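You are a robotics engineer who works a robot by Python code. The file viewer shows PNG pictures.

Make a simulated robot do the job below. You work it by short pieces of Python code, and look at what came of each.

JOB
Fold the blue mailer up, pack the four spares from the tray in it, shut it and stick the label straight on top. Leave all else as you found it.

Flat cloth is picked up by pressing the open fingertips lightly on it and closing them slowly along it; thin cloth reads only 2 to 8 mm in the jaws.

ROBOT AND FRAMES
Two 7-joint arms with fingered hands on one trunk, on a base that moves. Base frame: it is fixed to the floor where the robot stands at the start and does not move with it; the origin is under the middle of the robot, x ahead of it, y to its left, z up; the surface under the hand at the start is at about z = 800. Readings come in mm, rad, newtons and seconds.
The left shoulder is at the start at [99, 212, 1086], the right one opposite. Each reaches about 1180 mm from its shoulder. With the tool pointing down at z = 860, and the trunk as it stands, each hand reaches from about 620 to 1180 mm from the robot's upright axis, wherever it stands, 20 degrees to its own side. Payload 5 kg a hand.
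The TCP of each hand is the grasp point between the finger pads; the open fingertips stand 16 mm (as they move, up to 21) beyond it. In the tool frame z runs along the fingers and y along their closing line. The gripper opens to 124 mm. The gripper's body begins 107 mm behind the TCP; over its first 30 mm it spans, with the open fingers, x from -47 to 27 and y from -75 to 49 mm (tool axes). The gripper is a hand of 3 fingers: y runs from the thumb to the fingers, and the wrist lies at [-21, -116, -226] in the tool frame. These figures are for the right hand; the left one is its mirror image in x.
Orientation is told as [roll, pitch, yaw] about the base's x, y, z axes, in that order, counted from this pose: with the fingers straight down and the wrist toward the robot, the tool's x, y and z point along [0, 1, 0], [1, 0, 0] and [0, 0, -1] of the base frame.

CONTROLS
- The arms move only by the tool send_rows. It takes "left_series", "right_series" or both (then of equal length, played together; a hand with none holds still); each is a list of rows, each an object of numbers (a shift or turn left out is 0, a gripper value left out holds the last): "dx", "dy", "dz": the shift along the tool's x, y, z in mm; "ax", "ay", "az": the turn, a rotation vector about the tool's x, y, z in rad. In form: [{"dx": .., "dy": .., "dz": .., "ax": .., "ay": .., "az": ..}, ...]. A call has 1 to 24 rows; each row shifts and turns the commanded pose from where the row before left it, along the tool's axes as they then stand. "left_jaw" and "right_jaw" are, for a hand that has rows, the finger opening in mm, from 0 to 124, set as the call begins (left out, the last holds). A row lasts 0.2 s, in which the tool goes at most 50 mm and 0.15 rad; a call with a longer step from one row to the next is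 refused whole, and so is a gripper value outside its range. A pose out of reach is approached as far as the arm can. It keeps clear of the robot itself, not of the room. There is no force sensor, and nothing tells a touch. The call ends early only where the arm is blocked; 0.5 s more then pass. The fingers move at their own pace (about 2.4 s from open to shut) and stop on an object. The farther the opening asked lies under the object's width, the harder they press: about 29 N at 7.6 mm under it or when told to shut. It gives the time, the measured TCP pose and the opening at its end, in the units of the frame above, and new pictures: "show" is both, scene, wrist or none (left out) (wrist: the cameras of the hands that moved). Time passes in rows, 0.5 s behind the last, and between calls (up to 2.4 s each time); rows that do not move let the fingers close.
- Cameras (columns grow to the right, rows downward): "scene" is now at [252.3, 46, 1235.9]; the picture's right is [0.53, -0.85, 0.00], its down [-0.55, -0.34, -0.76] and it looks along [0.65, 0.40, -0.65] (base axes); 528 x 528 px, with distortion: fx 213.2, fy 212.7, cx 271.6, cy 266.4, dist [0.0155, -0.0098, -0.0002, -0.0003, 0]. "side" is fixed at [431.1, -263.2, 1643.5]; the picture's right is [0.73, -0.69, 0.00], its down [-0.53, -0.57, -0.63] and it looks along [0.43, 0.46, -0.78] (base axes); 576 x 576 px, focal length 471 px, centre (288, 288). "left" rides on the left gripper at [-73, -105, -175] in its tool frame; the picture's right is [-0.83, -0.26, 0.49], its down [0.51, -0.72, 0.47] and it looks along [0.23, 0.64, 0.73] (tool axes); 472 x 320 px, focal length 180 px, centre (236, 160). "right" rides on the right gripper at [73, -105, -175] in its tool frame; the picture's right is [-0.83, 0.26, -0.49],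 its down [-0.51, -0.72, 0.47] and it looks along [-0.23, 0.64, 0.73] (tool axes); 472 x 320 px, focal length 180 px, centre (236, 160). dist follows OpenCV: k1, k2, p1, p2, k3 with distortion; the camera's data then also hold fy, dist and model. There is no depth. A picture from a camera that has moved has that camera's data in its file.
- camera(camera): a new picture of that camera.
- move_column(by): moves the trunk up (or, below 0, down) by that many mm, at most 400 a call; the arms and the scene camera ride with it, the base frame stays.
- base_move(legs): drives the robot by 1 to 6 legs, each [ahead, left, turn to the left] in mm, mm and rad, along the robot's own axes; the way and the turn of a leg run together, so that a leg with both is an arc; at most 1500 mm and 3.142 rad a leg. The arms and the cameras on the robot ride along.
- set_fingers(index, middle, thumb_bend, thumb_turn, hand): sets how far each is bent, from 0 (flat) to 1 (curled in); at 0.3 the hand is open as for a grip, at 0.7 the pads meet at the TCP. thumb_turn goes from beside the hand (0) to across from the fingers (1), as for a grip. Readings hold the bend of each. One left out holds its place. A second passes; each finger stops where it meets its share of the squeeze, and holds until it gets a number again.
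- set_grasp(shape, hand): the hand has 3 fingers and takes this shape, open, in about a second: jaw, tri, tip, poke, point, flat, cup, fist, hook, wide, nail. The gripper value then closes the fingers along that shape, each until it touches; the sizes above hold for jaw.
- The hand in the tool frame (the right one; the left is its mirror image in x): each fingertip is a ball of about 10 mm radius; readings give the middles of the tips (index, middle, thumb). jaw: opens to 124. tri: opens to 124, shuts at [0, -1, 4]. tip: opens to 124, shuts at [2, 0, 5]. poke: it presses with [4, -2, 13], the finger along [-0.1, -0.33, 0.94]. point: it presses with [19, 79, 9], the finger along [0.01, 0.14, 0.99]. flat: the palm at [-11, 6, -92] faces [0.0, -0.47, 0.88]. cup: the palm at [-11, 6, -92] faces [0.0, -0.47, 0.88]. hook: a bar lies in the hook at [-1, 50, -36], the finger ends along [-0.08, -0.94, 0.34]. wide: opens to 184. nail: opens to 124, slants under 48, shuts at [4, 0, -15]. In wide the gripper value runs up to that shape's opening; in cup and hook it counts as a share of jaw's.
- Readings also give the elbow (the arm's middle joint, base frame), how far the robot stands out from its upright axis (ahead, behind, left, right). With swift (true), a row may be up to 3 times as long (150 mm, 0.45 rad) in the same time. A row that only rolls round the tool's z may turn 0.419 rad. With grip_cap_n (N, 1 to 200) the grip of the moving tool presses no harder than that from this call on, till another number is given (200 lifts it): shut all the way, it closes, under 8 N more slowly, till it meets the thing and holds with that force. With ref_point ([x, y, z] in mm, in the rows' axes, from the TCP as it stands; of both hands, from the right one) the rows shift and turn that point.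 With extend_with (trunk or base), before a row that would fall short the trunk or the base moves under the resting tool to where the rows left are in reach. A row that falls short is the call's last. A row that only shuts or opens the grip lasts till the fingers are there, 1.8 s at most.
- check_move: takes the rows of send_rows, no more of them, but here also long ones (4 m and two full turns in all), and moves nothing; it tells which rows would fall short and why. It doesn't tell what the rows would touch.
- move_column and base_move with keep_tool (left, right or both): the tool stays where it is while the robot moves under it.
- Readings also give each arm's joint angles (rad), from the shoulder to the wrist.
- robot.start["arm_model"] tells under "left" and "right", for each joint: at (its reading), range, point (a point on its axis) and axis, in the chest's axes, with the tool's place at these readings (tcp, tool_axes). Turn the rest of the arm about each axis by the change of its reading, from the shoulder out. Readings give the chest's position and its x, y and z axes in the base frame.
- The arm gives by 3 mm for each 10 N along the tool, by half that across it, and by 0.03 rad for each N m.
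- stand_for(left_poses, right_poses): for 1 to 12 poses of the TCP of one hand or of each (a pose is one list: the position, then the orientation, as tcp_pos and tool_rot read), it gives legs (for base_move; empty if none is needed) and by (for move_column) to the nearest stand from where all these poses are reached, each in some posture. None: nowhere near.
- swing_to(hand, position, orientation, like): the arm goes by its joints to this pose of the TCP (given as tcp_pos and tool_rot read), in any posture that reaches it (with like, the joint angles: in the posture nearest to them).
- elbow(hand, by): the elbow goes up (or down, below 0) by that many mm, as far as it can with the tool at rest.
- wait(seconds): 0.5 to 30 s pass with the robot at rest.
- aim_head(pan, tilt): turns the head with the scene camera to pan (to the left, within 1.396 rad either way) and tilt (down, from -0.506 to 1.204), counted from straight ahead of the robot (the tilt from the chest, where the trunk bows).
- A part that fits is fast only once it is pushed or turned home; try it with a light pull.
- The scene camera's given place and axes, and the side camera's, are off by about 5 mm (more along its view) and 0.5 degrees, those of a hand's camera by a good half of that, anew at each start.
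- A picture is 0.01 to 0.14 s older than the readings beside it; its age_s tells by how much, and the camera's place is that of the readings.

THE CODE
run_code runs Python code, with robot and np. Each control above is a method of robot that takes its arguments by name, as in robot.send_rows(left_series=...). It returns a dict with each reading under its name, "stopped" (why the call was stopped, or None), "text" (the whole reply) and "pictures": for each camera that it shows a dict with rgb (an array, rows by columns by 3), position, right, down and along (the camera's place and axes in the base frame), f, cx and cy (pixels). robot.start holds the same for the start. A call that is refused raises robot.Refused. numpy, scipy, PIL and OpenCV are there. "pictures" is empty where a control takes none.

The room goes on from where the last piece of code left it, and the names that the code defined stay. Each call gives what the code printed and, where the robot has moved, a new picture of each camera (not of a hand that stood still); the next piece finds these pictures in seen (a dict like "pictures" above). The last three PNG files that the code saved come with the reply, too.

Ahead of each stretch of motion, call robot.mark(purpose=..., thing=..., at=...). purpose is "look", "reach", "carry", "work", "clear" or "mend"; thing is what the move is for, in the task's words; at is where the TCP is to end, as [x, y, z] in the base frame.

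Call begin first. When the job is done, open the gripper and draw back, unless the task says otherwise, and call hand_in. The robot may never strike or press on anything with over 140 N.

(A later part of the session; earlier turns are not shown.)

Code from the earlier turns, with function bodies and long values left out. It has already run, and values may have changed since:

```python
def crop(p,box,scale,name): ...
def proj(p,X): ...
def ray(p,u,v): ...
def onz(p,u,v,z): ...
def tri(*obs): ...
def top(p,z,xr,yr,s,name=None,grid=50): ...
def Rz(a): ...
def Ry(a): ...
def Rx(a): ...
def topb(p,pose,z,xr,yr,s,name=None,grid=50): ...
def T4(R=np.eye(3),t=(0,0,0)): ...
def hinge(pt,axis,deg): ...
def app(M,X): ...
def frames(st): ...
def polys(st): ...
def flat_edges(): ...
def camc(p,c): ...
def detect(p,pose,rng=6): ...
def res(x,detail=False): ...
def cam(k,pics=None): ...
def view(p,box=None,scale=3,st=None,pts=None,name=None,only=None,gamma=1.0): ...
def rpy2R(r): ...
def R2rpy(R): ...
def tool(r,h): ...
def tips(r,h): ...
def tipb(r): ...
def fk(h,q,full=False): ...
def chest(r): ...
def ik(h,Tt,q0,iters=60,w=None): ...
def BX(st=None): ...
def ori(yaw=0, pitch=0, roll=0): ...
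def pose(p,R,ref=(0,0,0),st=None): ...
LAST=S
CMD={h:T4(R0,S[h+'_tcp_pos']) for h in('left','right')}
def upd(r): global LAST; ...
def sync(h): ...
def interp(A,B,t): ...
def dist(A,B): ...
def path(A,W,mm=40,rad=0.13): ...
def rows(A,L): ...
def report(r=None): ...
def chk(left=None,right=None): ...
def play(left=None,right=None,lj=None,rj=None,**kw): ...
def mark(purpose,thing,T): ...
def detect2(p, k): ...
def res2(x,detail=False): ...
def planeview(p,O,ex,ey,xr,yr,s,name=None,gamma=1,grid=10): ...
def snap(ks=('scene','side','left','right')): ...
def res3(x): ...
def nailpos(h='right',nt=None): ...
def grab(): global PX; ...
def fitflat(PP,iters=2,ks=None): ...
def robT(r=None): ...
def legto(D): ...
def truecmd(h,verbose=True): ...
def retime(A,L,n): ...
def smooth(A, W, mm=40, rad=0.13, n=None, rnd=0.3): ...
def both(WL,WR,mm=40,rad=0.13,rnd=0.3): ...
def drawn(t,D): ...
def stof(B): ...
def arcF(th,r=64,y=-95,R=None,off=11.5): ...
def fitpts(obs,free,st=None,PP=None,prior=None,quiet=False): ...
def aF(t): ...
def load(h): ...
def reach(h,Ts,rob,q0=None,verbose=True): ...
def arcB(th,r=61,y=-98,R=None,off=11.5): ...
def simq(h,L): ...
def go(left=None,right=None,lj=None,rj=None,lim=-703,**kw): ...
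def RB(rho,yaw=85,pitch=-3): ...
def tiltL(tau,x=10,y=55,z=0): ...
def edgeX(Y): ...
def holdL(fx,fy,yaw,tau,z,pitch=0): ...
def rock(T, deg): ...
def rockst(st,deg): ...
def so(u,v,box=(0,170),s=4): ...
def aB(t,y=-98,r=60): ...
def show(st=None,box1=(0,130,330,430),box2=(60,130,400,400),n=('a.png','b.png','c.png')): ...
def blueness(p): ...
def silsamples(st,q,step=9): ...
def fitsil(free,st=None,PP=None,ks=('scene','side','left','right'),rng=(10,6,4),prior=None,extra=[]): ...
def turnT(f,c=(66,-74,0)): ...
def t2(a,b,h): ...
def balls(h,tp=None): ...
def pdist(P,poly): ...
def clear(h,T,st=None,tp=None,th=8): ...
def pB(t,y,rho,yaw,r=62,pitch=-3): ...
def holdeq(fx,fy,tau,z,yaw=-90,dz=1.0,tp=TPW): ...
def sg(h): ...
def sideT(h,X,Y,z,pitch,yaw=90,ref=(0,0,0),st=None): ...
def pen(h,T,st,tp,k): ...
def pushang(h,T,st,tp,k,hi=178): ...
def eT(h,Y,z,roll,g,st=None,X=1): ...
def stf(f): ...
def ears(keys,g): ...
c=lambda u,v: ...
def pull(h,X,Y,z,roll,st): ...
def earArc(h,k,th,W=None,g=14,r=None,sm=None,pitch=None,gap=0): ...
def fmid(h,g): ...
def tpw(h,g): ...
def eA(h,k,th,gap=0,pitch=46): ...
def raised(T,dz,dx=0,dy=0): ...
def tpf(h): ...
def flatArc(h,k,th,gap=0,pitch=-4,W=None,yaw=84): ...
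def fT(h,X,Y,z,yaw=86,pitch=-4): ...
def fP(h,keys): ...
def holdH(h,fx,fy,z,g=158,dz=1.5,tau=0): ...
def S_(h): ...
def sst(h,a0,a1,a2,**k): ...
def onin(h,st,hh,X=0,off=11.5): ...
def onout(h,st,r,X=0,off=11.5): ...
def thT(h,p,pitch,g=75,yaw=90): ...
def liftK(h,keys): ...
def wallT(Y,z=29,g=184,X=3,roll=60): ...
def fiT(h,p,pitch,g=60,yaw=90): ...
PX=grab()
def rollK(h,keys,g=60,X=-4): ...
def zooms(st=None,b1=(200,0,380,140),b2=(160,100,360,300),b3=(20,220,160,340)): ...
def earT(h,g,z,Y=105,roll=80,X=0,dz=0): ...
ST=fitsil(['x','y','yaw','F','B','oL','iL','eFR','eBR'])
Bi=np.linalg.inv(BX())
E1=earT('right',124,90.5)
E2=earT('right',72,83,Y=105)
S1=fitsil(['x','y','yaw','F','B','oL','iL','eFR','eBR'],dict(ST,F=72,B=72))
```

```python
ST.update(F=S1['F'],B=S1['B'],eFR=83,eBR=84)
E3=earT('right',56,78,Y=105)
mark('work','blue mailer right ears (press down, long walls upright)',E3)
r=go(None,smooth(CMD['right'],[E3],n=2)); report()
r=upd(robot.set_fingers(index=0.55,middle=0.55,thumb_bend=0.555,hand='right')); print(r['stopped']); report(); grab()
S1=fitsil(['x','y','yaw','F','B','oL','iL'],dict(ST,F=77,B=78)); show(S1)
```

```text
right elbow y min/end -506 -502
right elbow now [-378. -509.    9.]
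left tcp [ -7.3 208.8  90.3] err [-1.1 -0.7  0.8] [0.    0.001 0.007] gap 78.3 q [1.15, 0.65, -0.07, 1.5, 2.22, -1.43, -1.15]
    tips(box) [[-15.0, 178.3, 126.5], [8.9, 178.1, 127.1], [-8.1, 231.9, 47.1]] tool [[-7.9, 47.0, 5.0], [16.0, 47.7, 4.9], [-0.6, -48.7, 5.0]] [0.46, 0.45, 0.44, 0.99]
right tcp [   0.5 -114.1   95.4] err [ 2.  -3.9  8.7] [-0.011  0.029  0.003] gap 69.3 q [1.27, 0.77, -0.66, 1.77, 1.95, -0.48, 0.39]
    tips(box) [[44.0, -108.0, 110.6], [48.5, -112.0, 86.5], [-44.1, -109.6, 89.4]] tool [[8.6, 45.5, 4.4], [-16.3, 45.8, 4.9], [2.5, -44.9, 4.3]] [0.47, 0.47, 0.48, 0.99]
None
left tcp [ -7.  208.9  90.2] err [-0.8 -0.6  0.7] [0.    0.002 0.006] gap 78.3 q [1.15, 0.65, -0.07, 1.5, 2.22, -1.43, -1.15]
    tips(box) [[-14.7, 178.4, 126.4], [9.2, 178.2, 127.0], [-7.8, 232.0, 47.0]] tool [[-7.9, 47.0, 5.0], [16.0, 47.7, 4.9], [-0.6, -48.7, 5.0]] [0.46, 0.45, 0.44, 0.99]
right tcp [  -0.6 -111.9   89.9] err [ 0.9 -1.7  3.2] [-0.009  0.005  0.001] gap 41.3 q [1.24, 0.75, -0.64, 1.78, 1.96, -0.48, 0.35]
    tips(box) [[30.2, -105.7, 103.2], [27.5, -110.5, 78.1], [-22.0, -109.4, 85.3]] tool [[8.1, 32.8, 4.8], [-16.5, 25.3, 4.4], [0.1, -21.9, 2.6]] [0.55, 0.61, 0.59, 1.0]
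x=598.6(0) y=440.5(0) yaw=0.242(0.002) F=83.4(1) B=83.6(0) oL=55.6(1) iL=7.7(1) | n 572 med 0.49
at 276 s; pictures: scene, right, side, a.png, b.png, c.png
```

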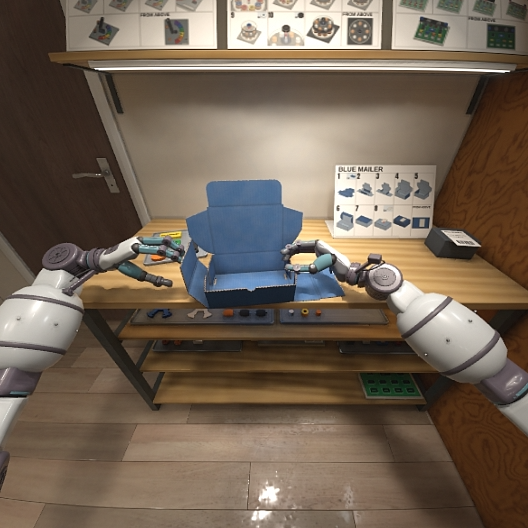

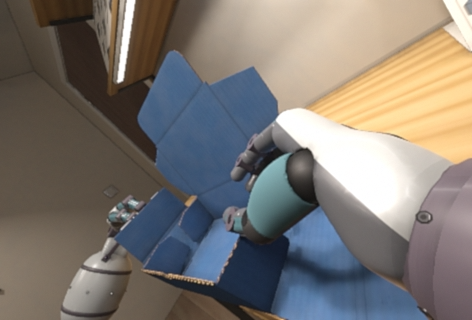

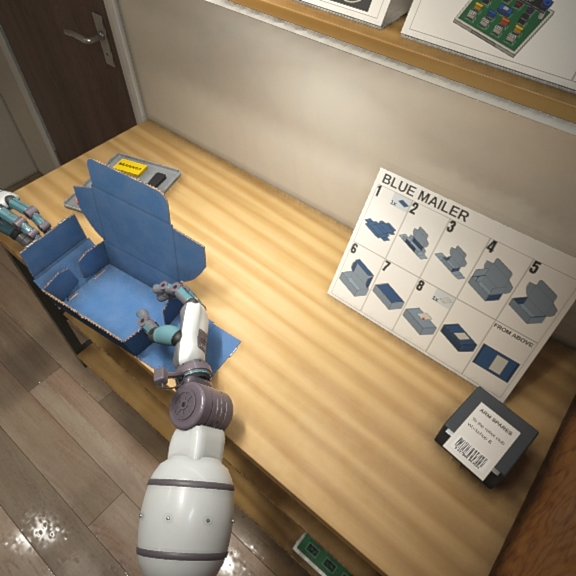

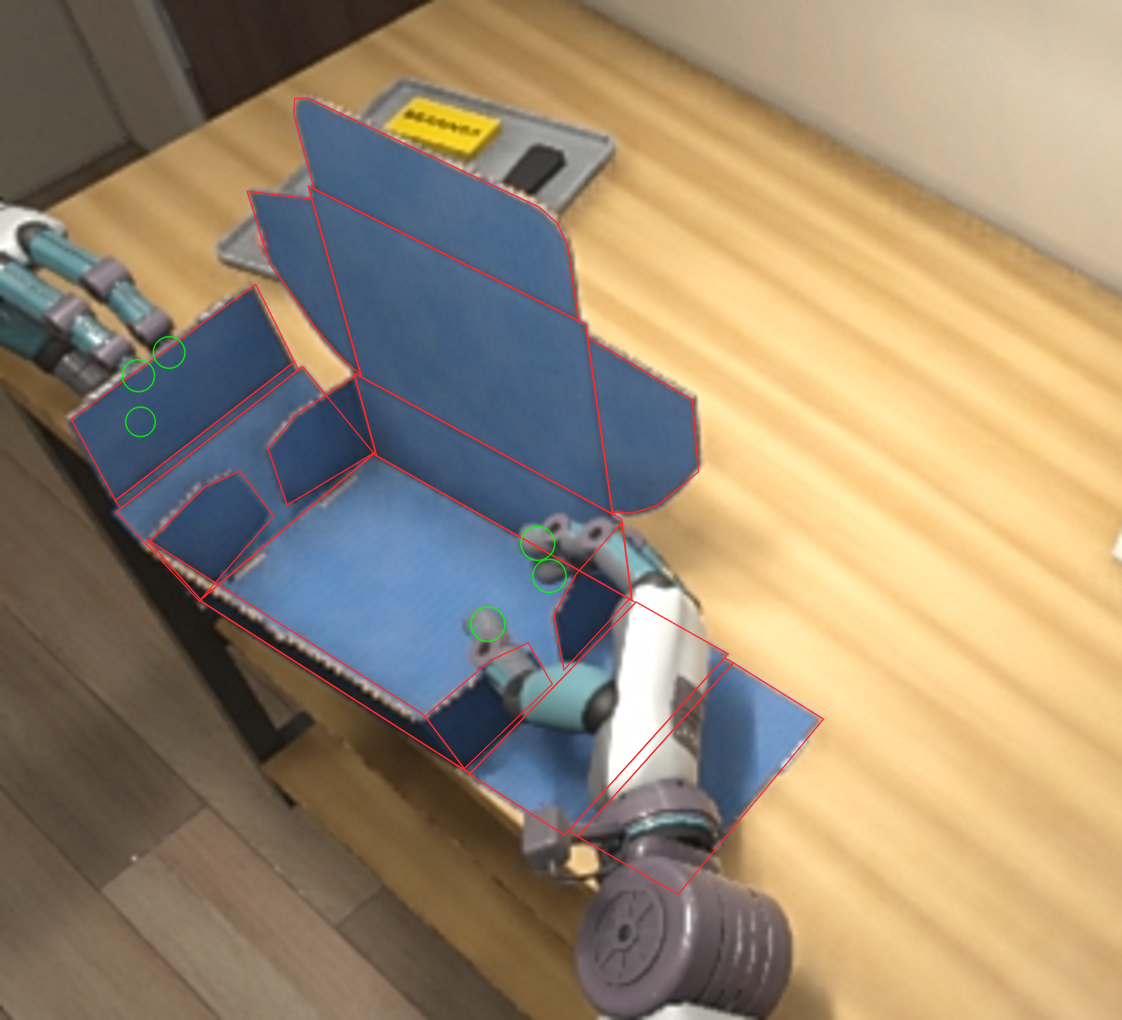

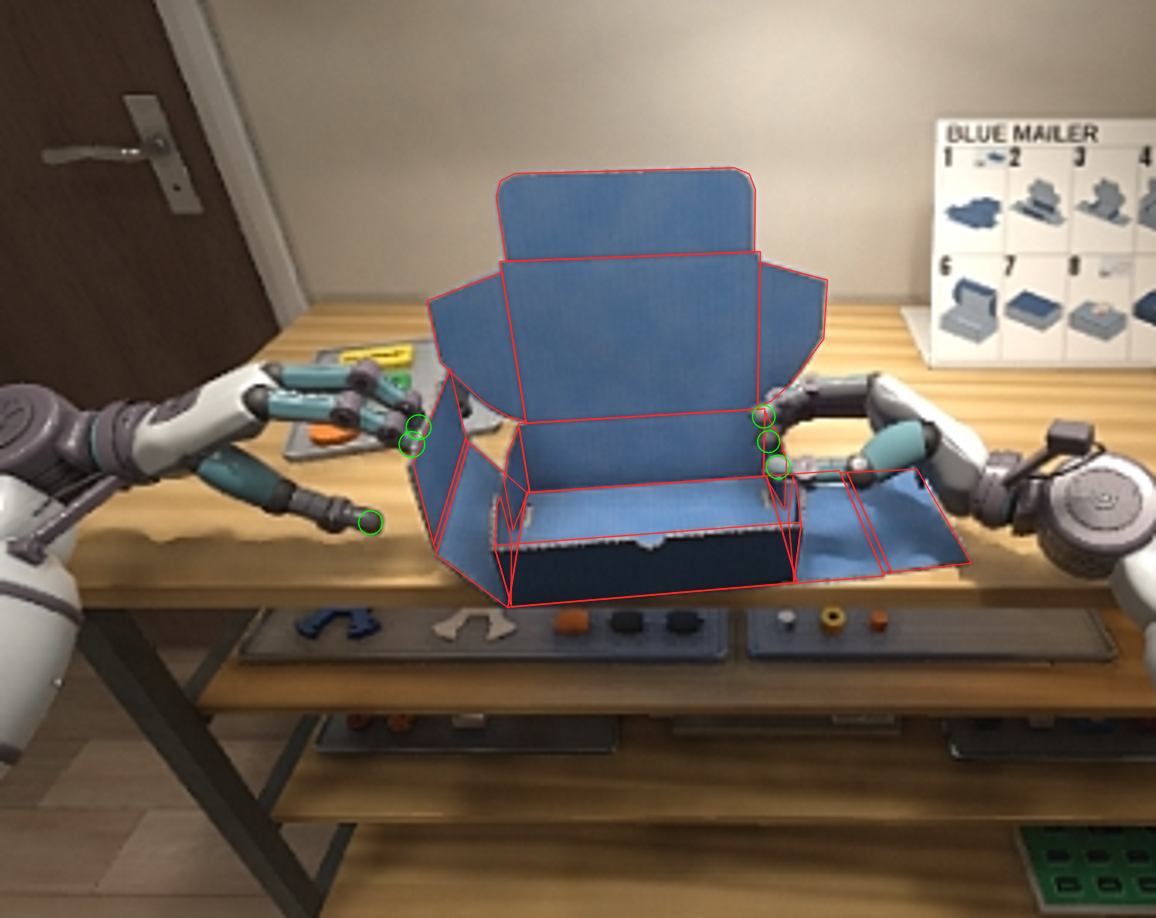

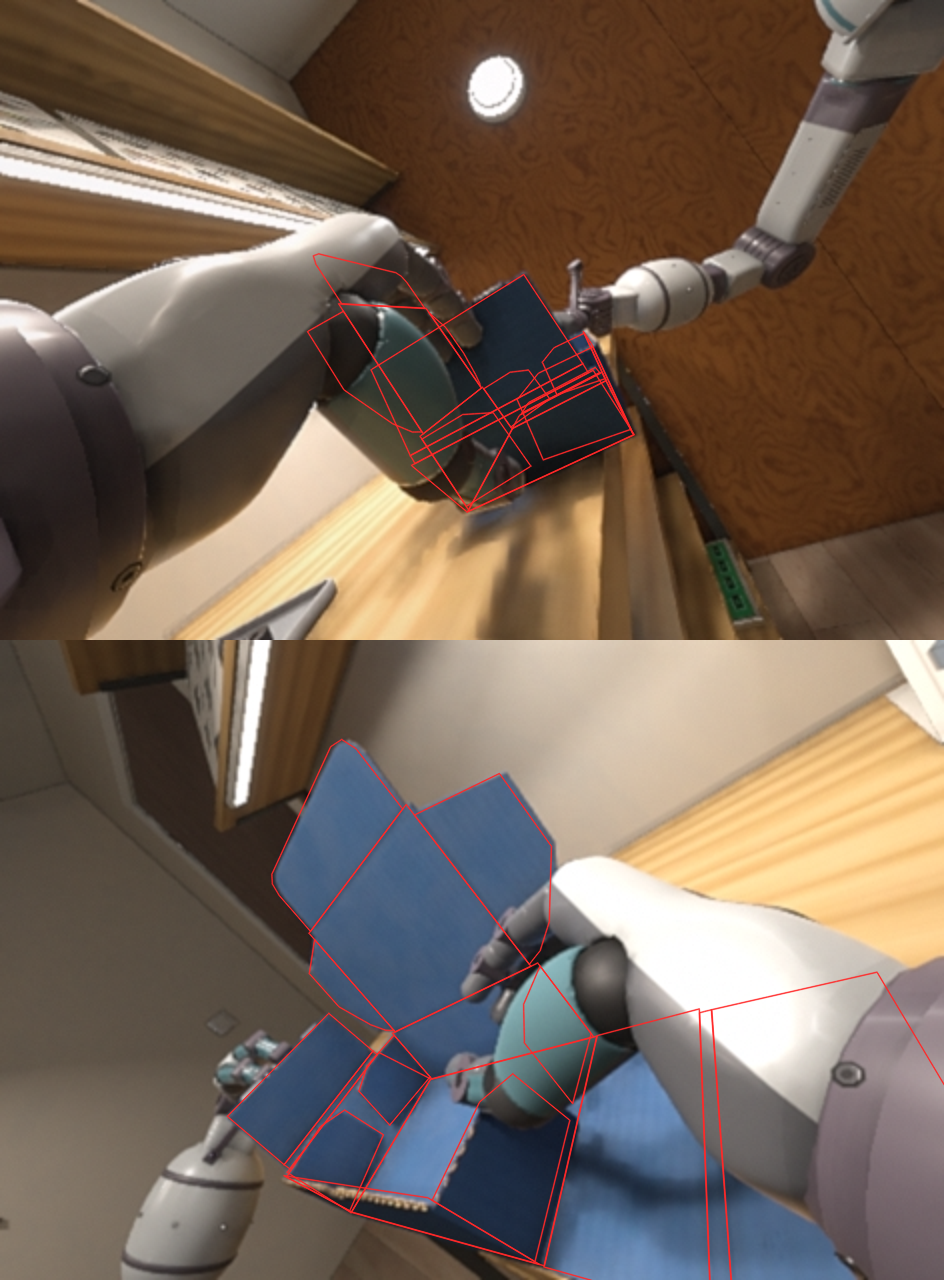

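```python
ST=dict(S1); Bi=np.linalg.inv(BX())
E4=raised(CMD['right'],-3)
keys=[((70,30,8),60,56),((88,32,9),62,52),((91,38,11),62,46)]
K=rollK('left',keys,76)
for (a,hh,p),T in zip(keys,K): print(a,np.round(app(Bi@T,tpw('left',76))).tolist(),clear('left',T,sst('left',*a),tpw('left',76)))
L=smooth(CMD['left'],K,12,0.06); print(len(L))
mark('work','blue mailer left side wall (roll it over)',K[-1])
r=go(L,smooth(CMD['right'],[E4],n=2))
report(); grab(); S1=fitsil(['x','y','yaw','F','B','oL','sL'],sst('left',91,38,11,F=85,B=85,eFL=90,eBL=90)); show(S1)
```

```text
(70, 30, 8) [[-16.0, 137.0, 141.0], [8.0, 137.0, 141.0], [-8.0, 191.0, 61.0]] iL:idxT+0,midT+0
(88, 32, 9) [[-16.0, 89.0, 140.0], [8.0, 89.0, 140.0], [-8.0, 149.0, 64.0]] iL:idxT+0,midT+0
(91, 38, 11) [[-16.0, 74.0, 132.0], [8.0, 74.0, 132.0], [-8.0, 141.0, 63.0]] eFL:thT+7 iL:idxT+0,midT+0
10
right elbow y min/end -501 -501
right elbow now [-385. -500.   -6.]
left tcp [ -8.4 110.7 103.3] err [-0.9 -0.6  1.5] [-0.001 -0.002  0.003] gap 78.2 q [1.26, 0.62, -0.24, 1.62, 2.03, -1.32, -1.0]
    tips(box) [[-16.3, 74.0, 134.5], [7.7, 74.1, 134.3], [-9.0, 140.9, 64.8]] tool [[-8.0, 47.9, 4.7], [16.0, 47.7, 4.9], [-0.6, -48.7, 5.0]] [0.45, 0.45, 0.44, 0.99]
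right tcp [  -1.3 -111.5   89.6] err [ 0.9 -1.5  5.9] [-0.002 -0.007  0.   ] gap 39.7 q [1.23, 0.74, -0.63, 1.77, 1.97, -0.48, 0.32]
    tips(box) [[29.3, -105.2, 103.3], [38.0, -109.3, 82.6], [-21.8, -109.7, 84.6]] tool [[8.1, 32.8, 4.8], [-14.3, 37.0, 4.6], [-0.4, -21.1, 2.0]] [0.55, 0.52, 0.6, 1.0]
x=598.3(0) y=440.6(0) yaw=0.244(0.002) F=83.7(0) B=78.6(0) oL=90.9(0) sL=41.5(1) | n 587 med 0.5
at 279 s; pictures: scene, left, side, a.png, b.png, c.png
```

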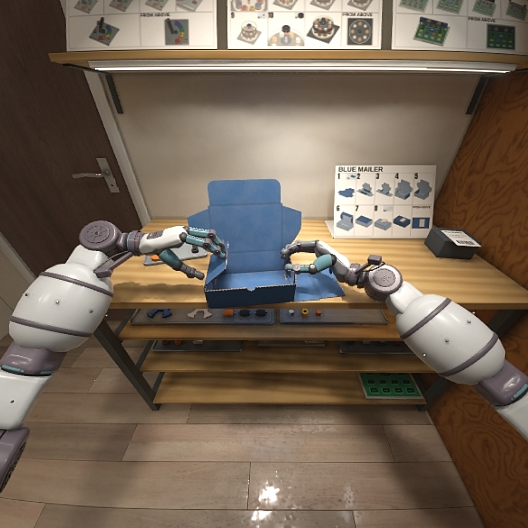

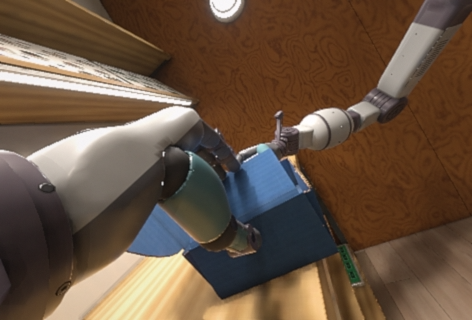

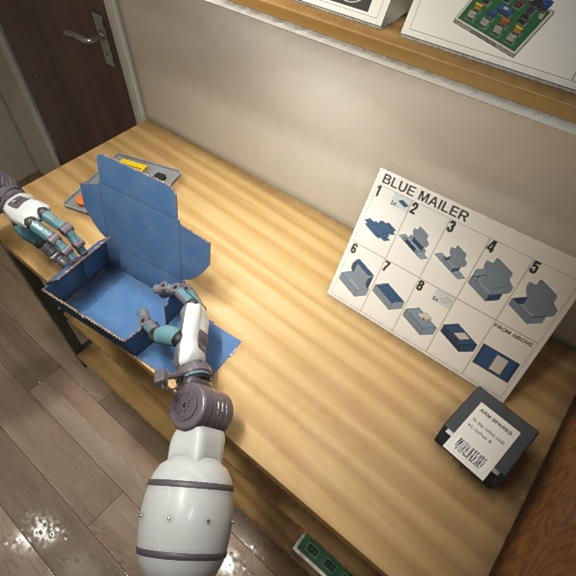

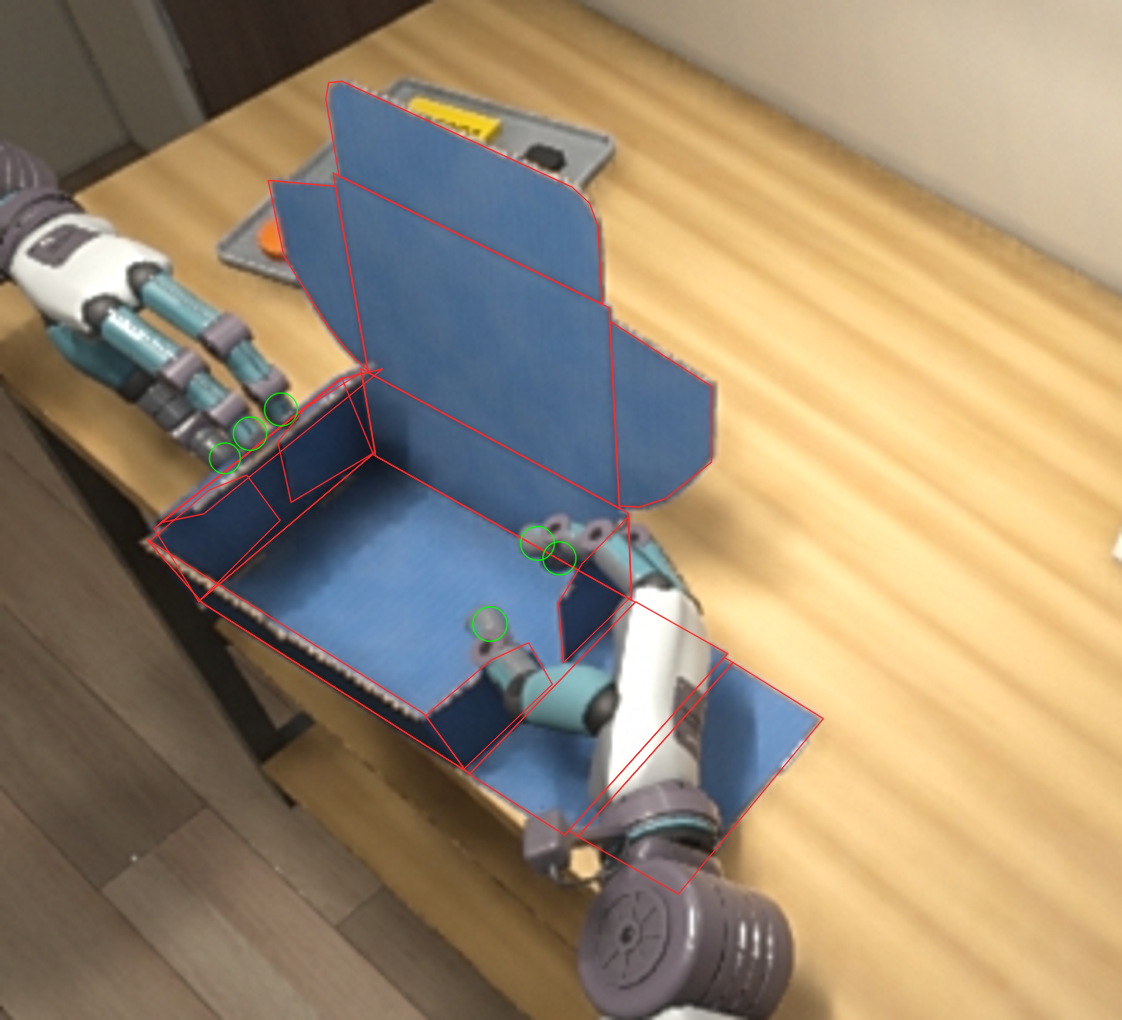

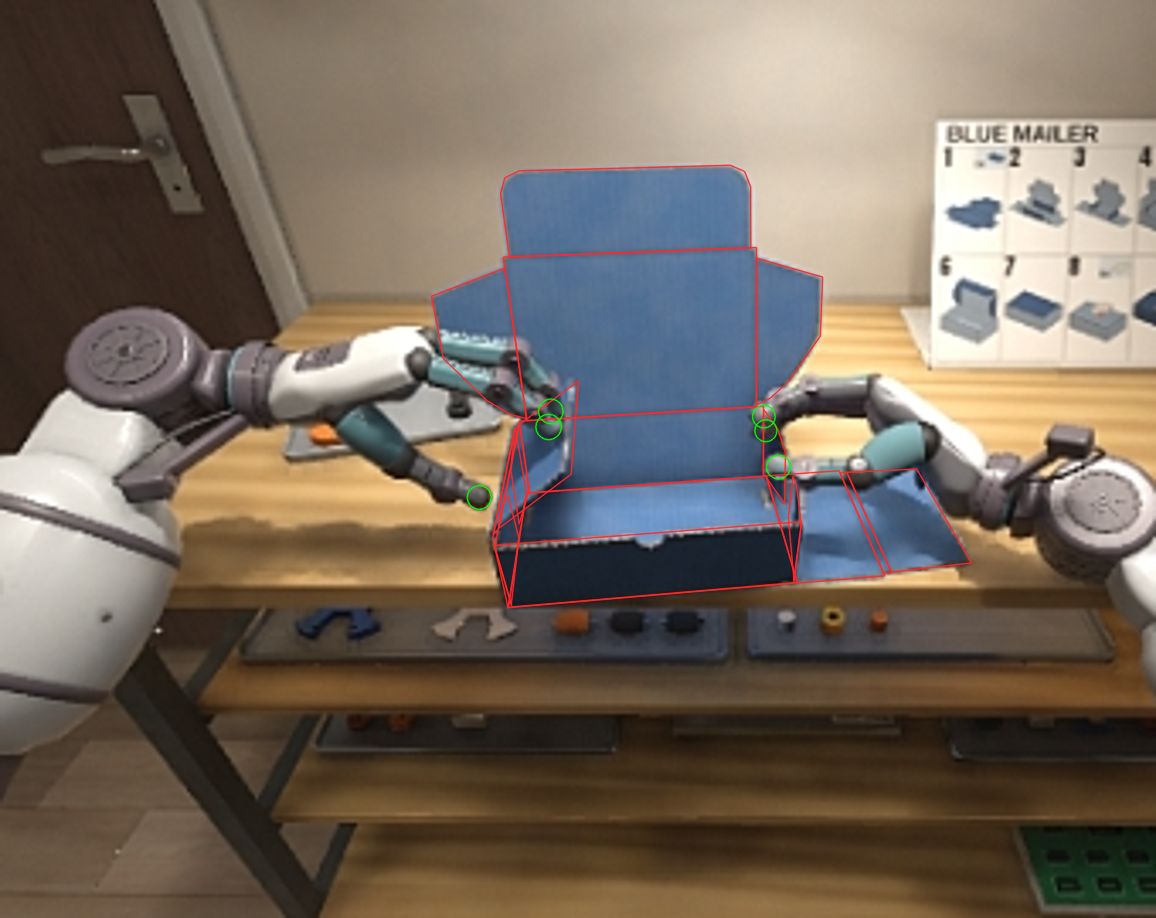

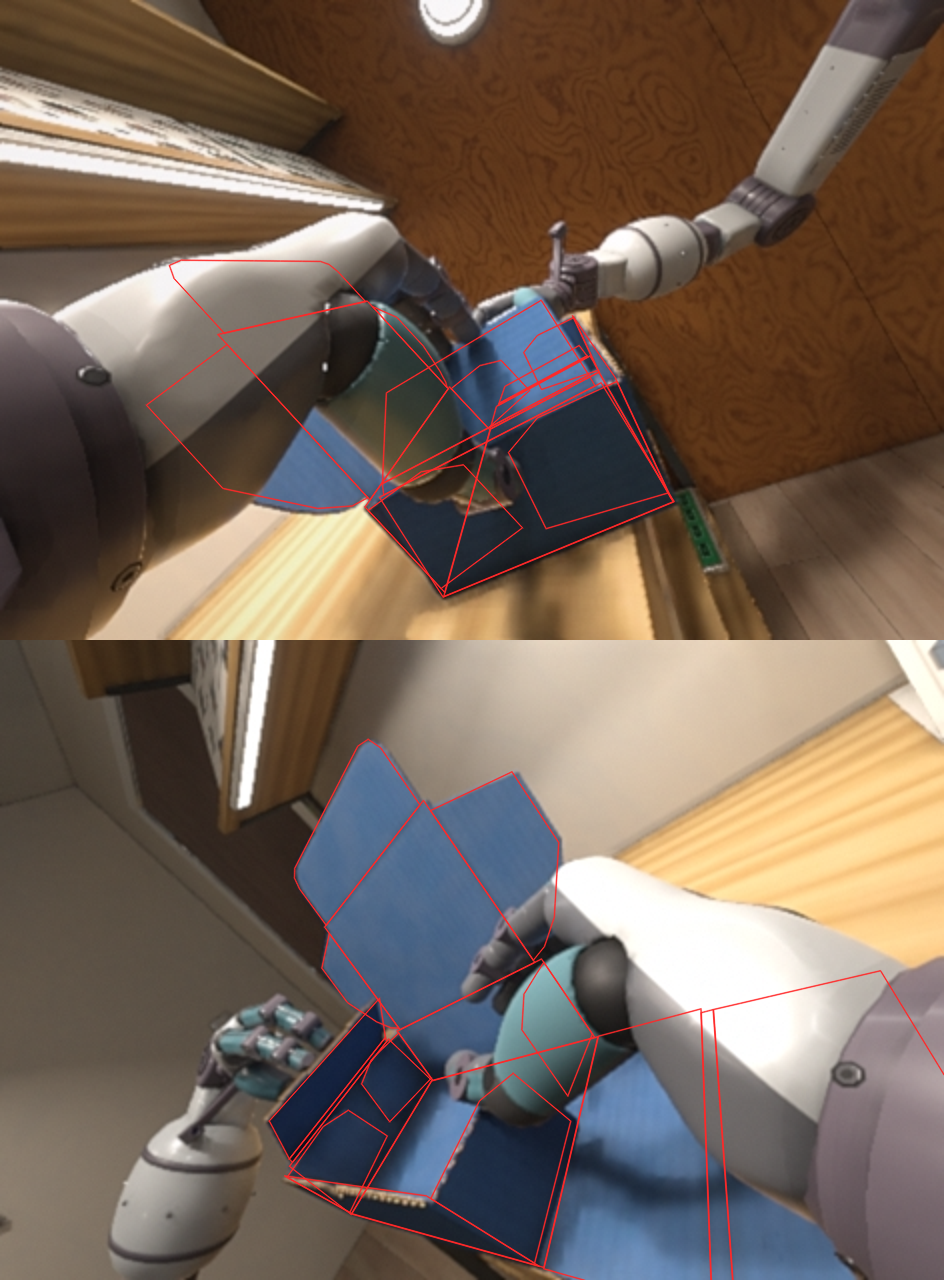

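```python
ST=dict(S1); Bi=np.linalg.inv(BX())
mark('work','blue mailer right ears (press down, long walls upright)',CMD['right'])
r=upd(robot.set_fingers(middle=0.625,thumb_bend=0.62,hand='right')); print(r['stopped'],LAST['right_bend'])
r=upd(robot.wait(seconds=1.0)); report(); grab()
S1=fitsil(['x','y','yaw','F','B','oL','sL'],dict(ST,F=85,B=84)); show(S1)
```

```text
None [0.55, 0.6, 0.62, 1.0]
left tcp [ -8.4 108.8 104.1] err [-1.4 -2.4  2.3] [-0.002 -0.001  0.001] gap 78.3 q [1.26, 0.62, -0.24, 1.62, 2.03, -1.31, -1.0]
    tips(box) [[-16.5, 72.2, 135.4], [7.1, 72.1, 134.1], [-9.0, 138.9, 65.5]] tool [[-8.0, 47.9, 4.7], [15.6, 47.0, 5.6], [-0.6, -48.7, 5.0]] [0.45, 0.46, 0.44, 0.99]
right tcp [  -1.  -110.6   89.2] err [ 1.2 -0.6  5.5] [-0.001 -0.002  0.002] gap 42.4 q [1.23, 0.74, -0.63, 1.77, 1.97, -0.48, 0.33]
    tips(box) [[29.7, -104.3, 102.7], [26.8, -108.9, 77.8], [-24.6, -106.5, 83.6]] tool [[8.1, 32.8, 4.8], [-16.2, 25.0, 4.5], [0.0, -24.2, 4.3]] [0.55, 0.6, 0.62, 1.0]
x=598.3(0) y=441.3(0) yaw=0.241(0.002) F=82.9(1) B=87.0(0) oL=91.0(0) sL=41.6(1) | n 572 med 0.51
at 281 s; pictures: scene, side, a.png, b.png, c.png
```

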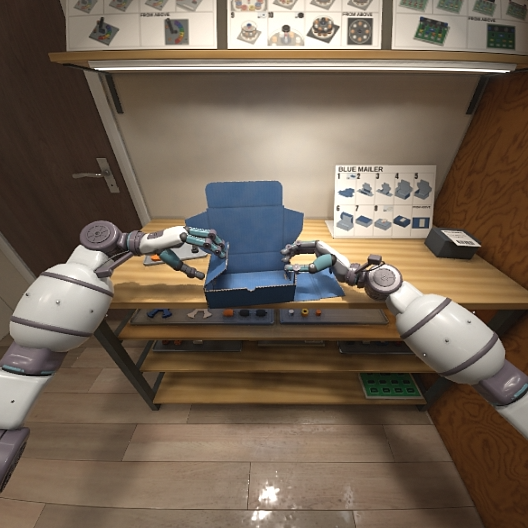

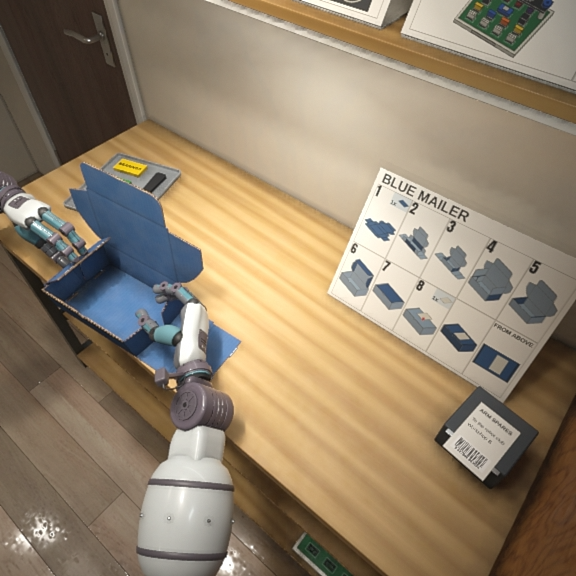

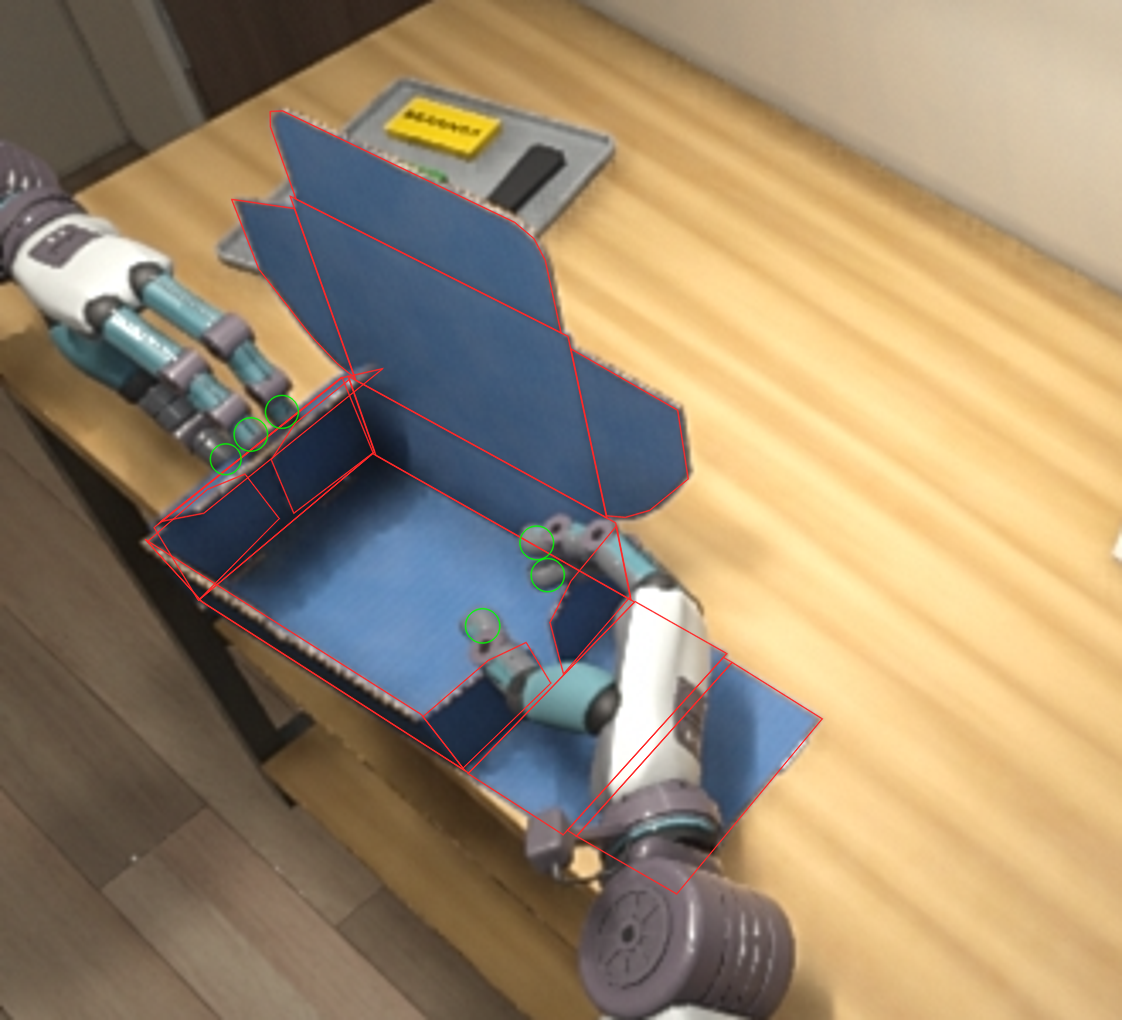

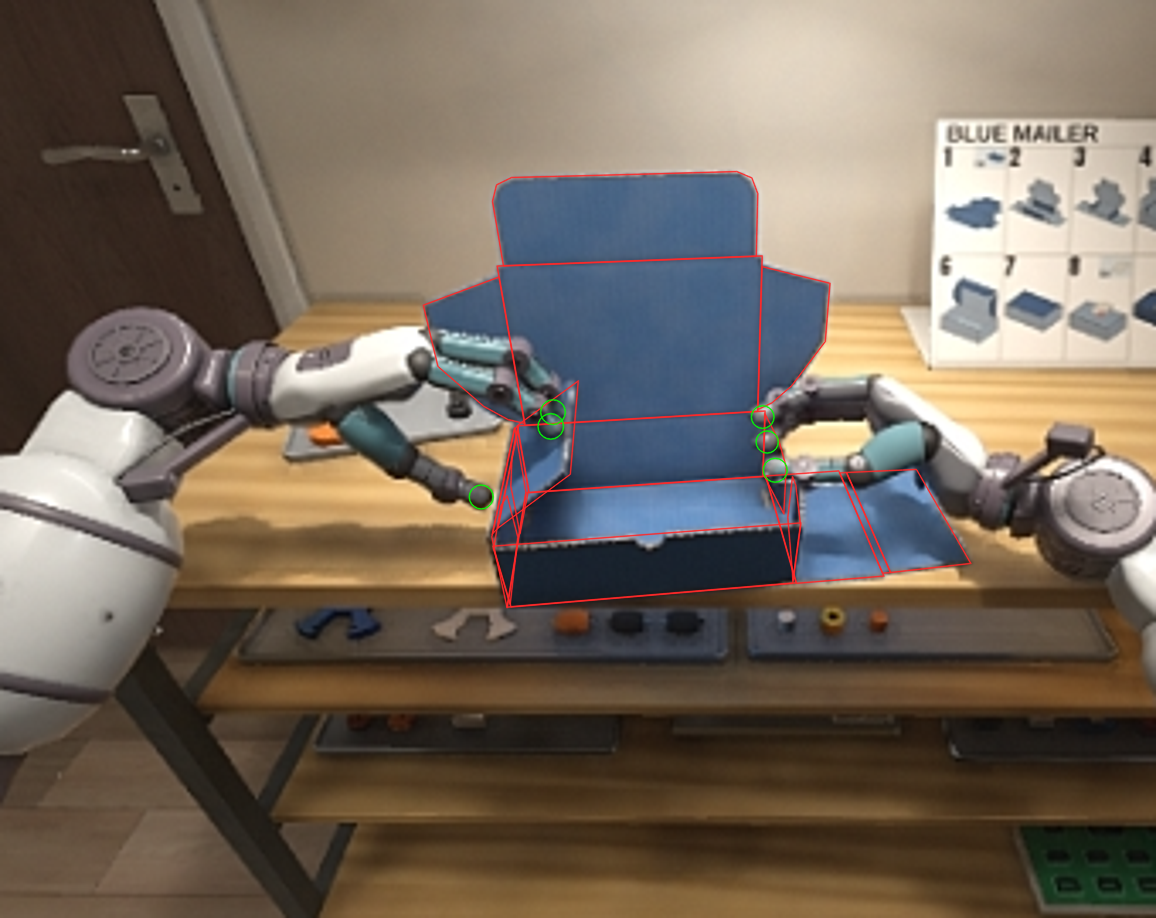

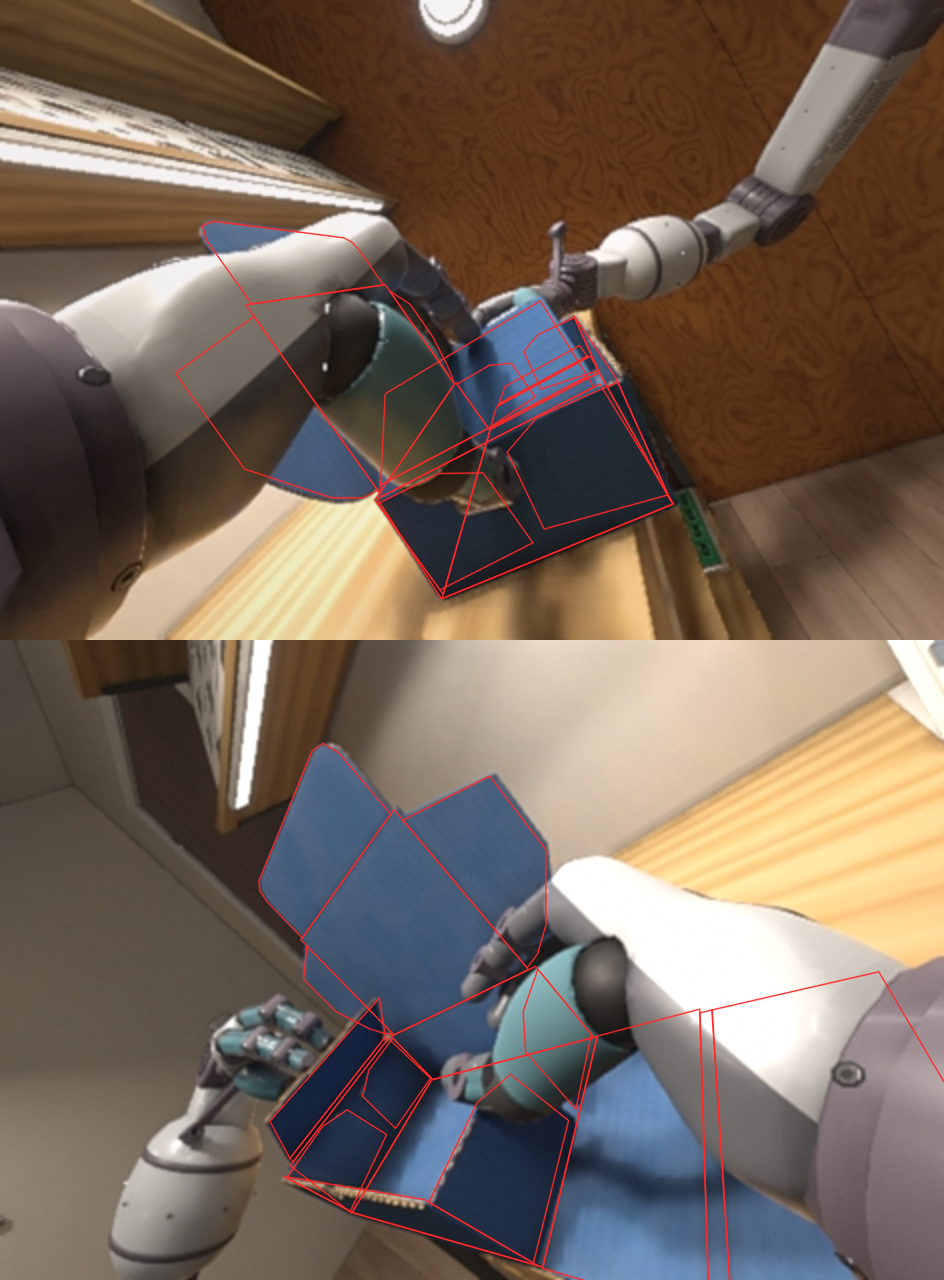

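```python
ST=dict(S1); Bi=np.linalg.inv(BX())
keys=[((92,58,16),61,36),((92,70,24),59,25),((92,76,33),57,17)]
K=[raised(T,-2.5) for T in rollK('left',keys,76)]
for (a,hh,p),T in zip(keys,K): print(a,np.round(app(Bi@T,tpw('left',76))).tolist(),clear('left',T,sst('left',*a),tpw('left',76)))
L=smooth(CMD['left'],K,9,0.06); print(len(L))
mark('work','blue mailer left inner wall (roll it down)',K[-1])
r=go(L)
report(); grab(); S1=fitsil(['x','y','yaw','F','B','oL'],sst('left',90,76,33)); show(S1)
```

```text
(92, 58, 16) [[-16.0, 54.0, 105.0], [8.0, 54.0, 105.0], [-7.0, 133.0, 49.0]] eFL:thT+5 oL:thT+3 iL:idxT-2,midT-2
(92, 70, 24) [[-16.0, 50.0, 83.0], [8.0, 50.0, 83.0], [-7.0, 138.0, 43.0]] iL:idxT-2,midT-2
(92, 76, 33) [[-16.0, 53.0, 67.0], [8.0, 53.0, 67.0], [-7.0, 145.0, 40.0]] iL:idxT-2,midT-2
9
left tcp [-7.3 98.7 62. ] err [ 0.2 -1.7  3.1] [-0.007 -0.002 -0.001] gap 78.5 q [1.46, 0.69, -0.51, 1.66, 1.72, -1.42, -0.8]
    tips(box) [[-15.5, 52.0, 71.4], [6.9, 50.9, 71.7], [-7.8, 143.7, 42.7]] tool [[-8.2, 47.4, 5.0], [14.2, 48.5, 5.1], [-0.6, -48.7, 5.0]] [0.45, 0.45, 0.44, 0.99]
right tcp [  -0.8 -111.7   89. ] err [ 1.3 -1.   5.3] [-0.    -0.004  0.003] gap 42.4 q [1.23, 0.74, -0.63, 1.77, 1.97, -0.48, 0.32]
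    tips(box) [[29.8, -105.4, 102.6], [27.0, -109.9, 77.6], [-24.4, -107.7, 83.4]] tool [[8.1, 32.8, 4.8], [-16.2, 25.0, 4.5], [0.0, -24.2, 4.3]] [0.55, 0.6, 0.62, 1.0]
x=598.4(0) y=441.4(0) yaw=0.242(0.002) F=82.5(0) B=87.3(0) oL=91.4(0) | n 619 med 0.48
at 283 s; pictures: scene, left, side, a.png, b.png, c.png
```

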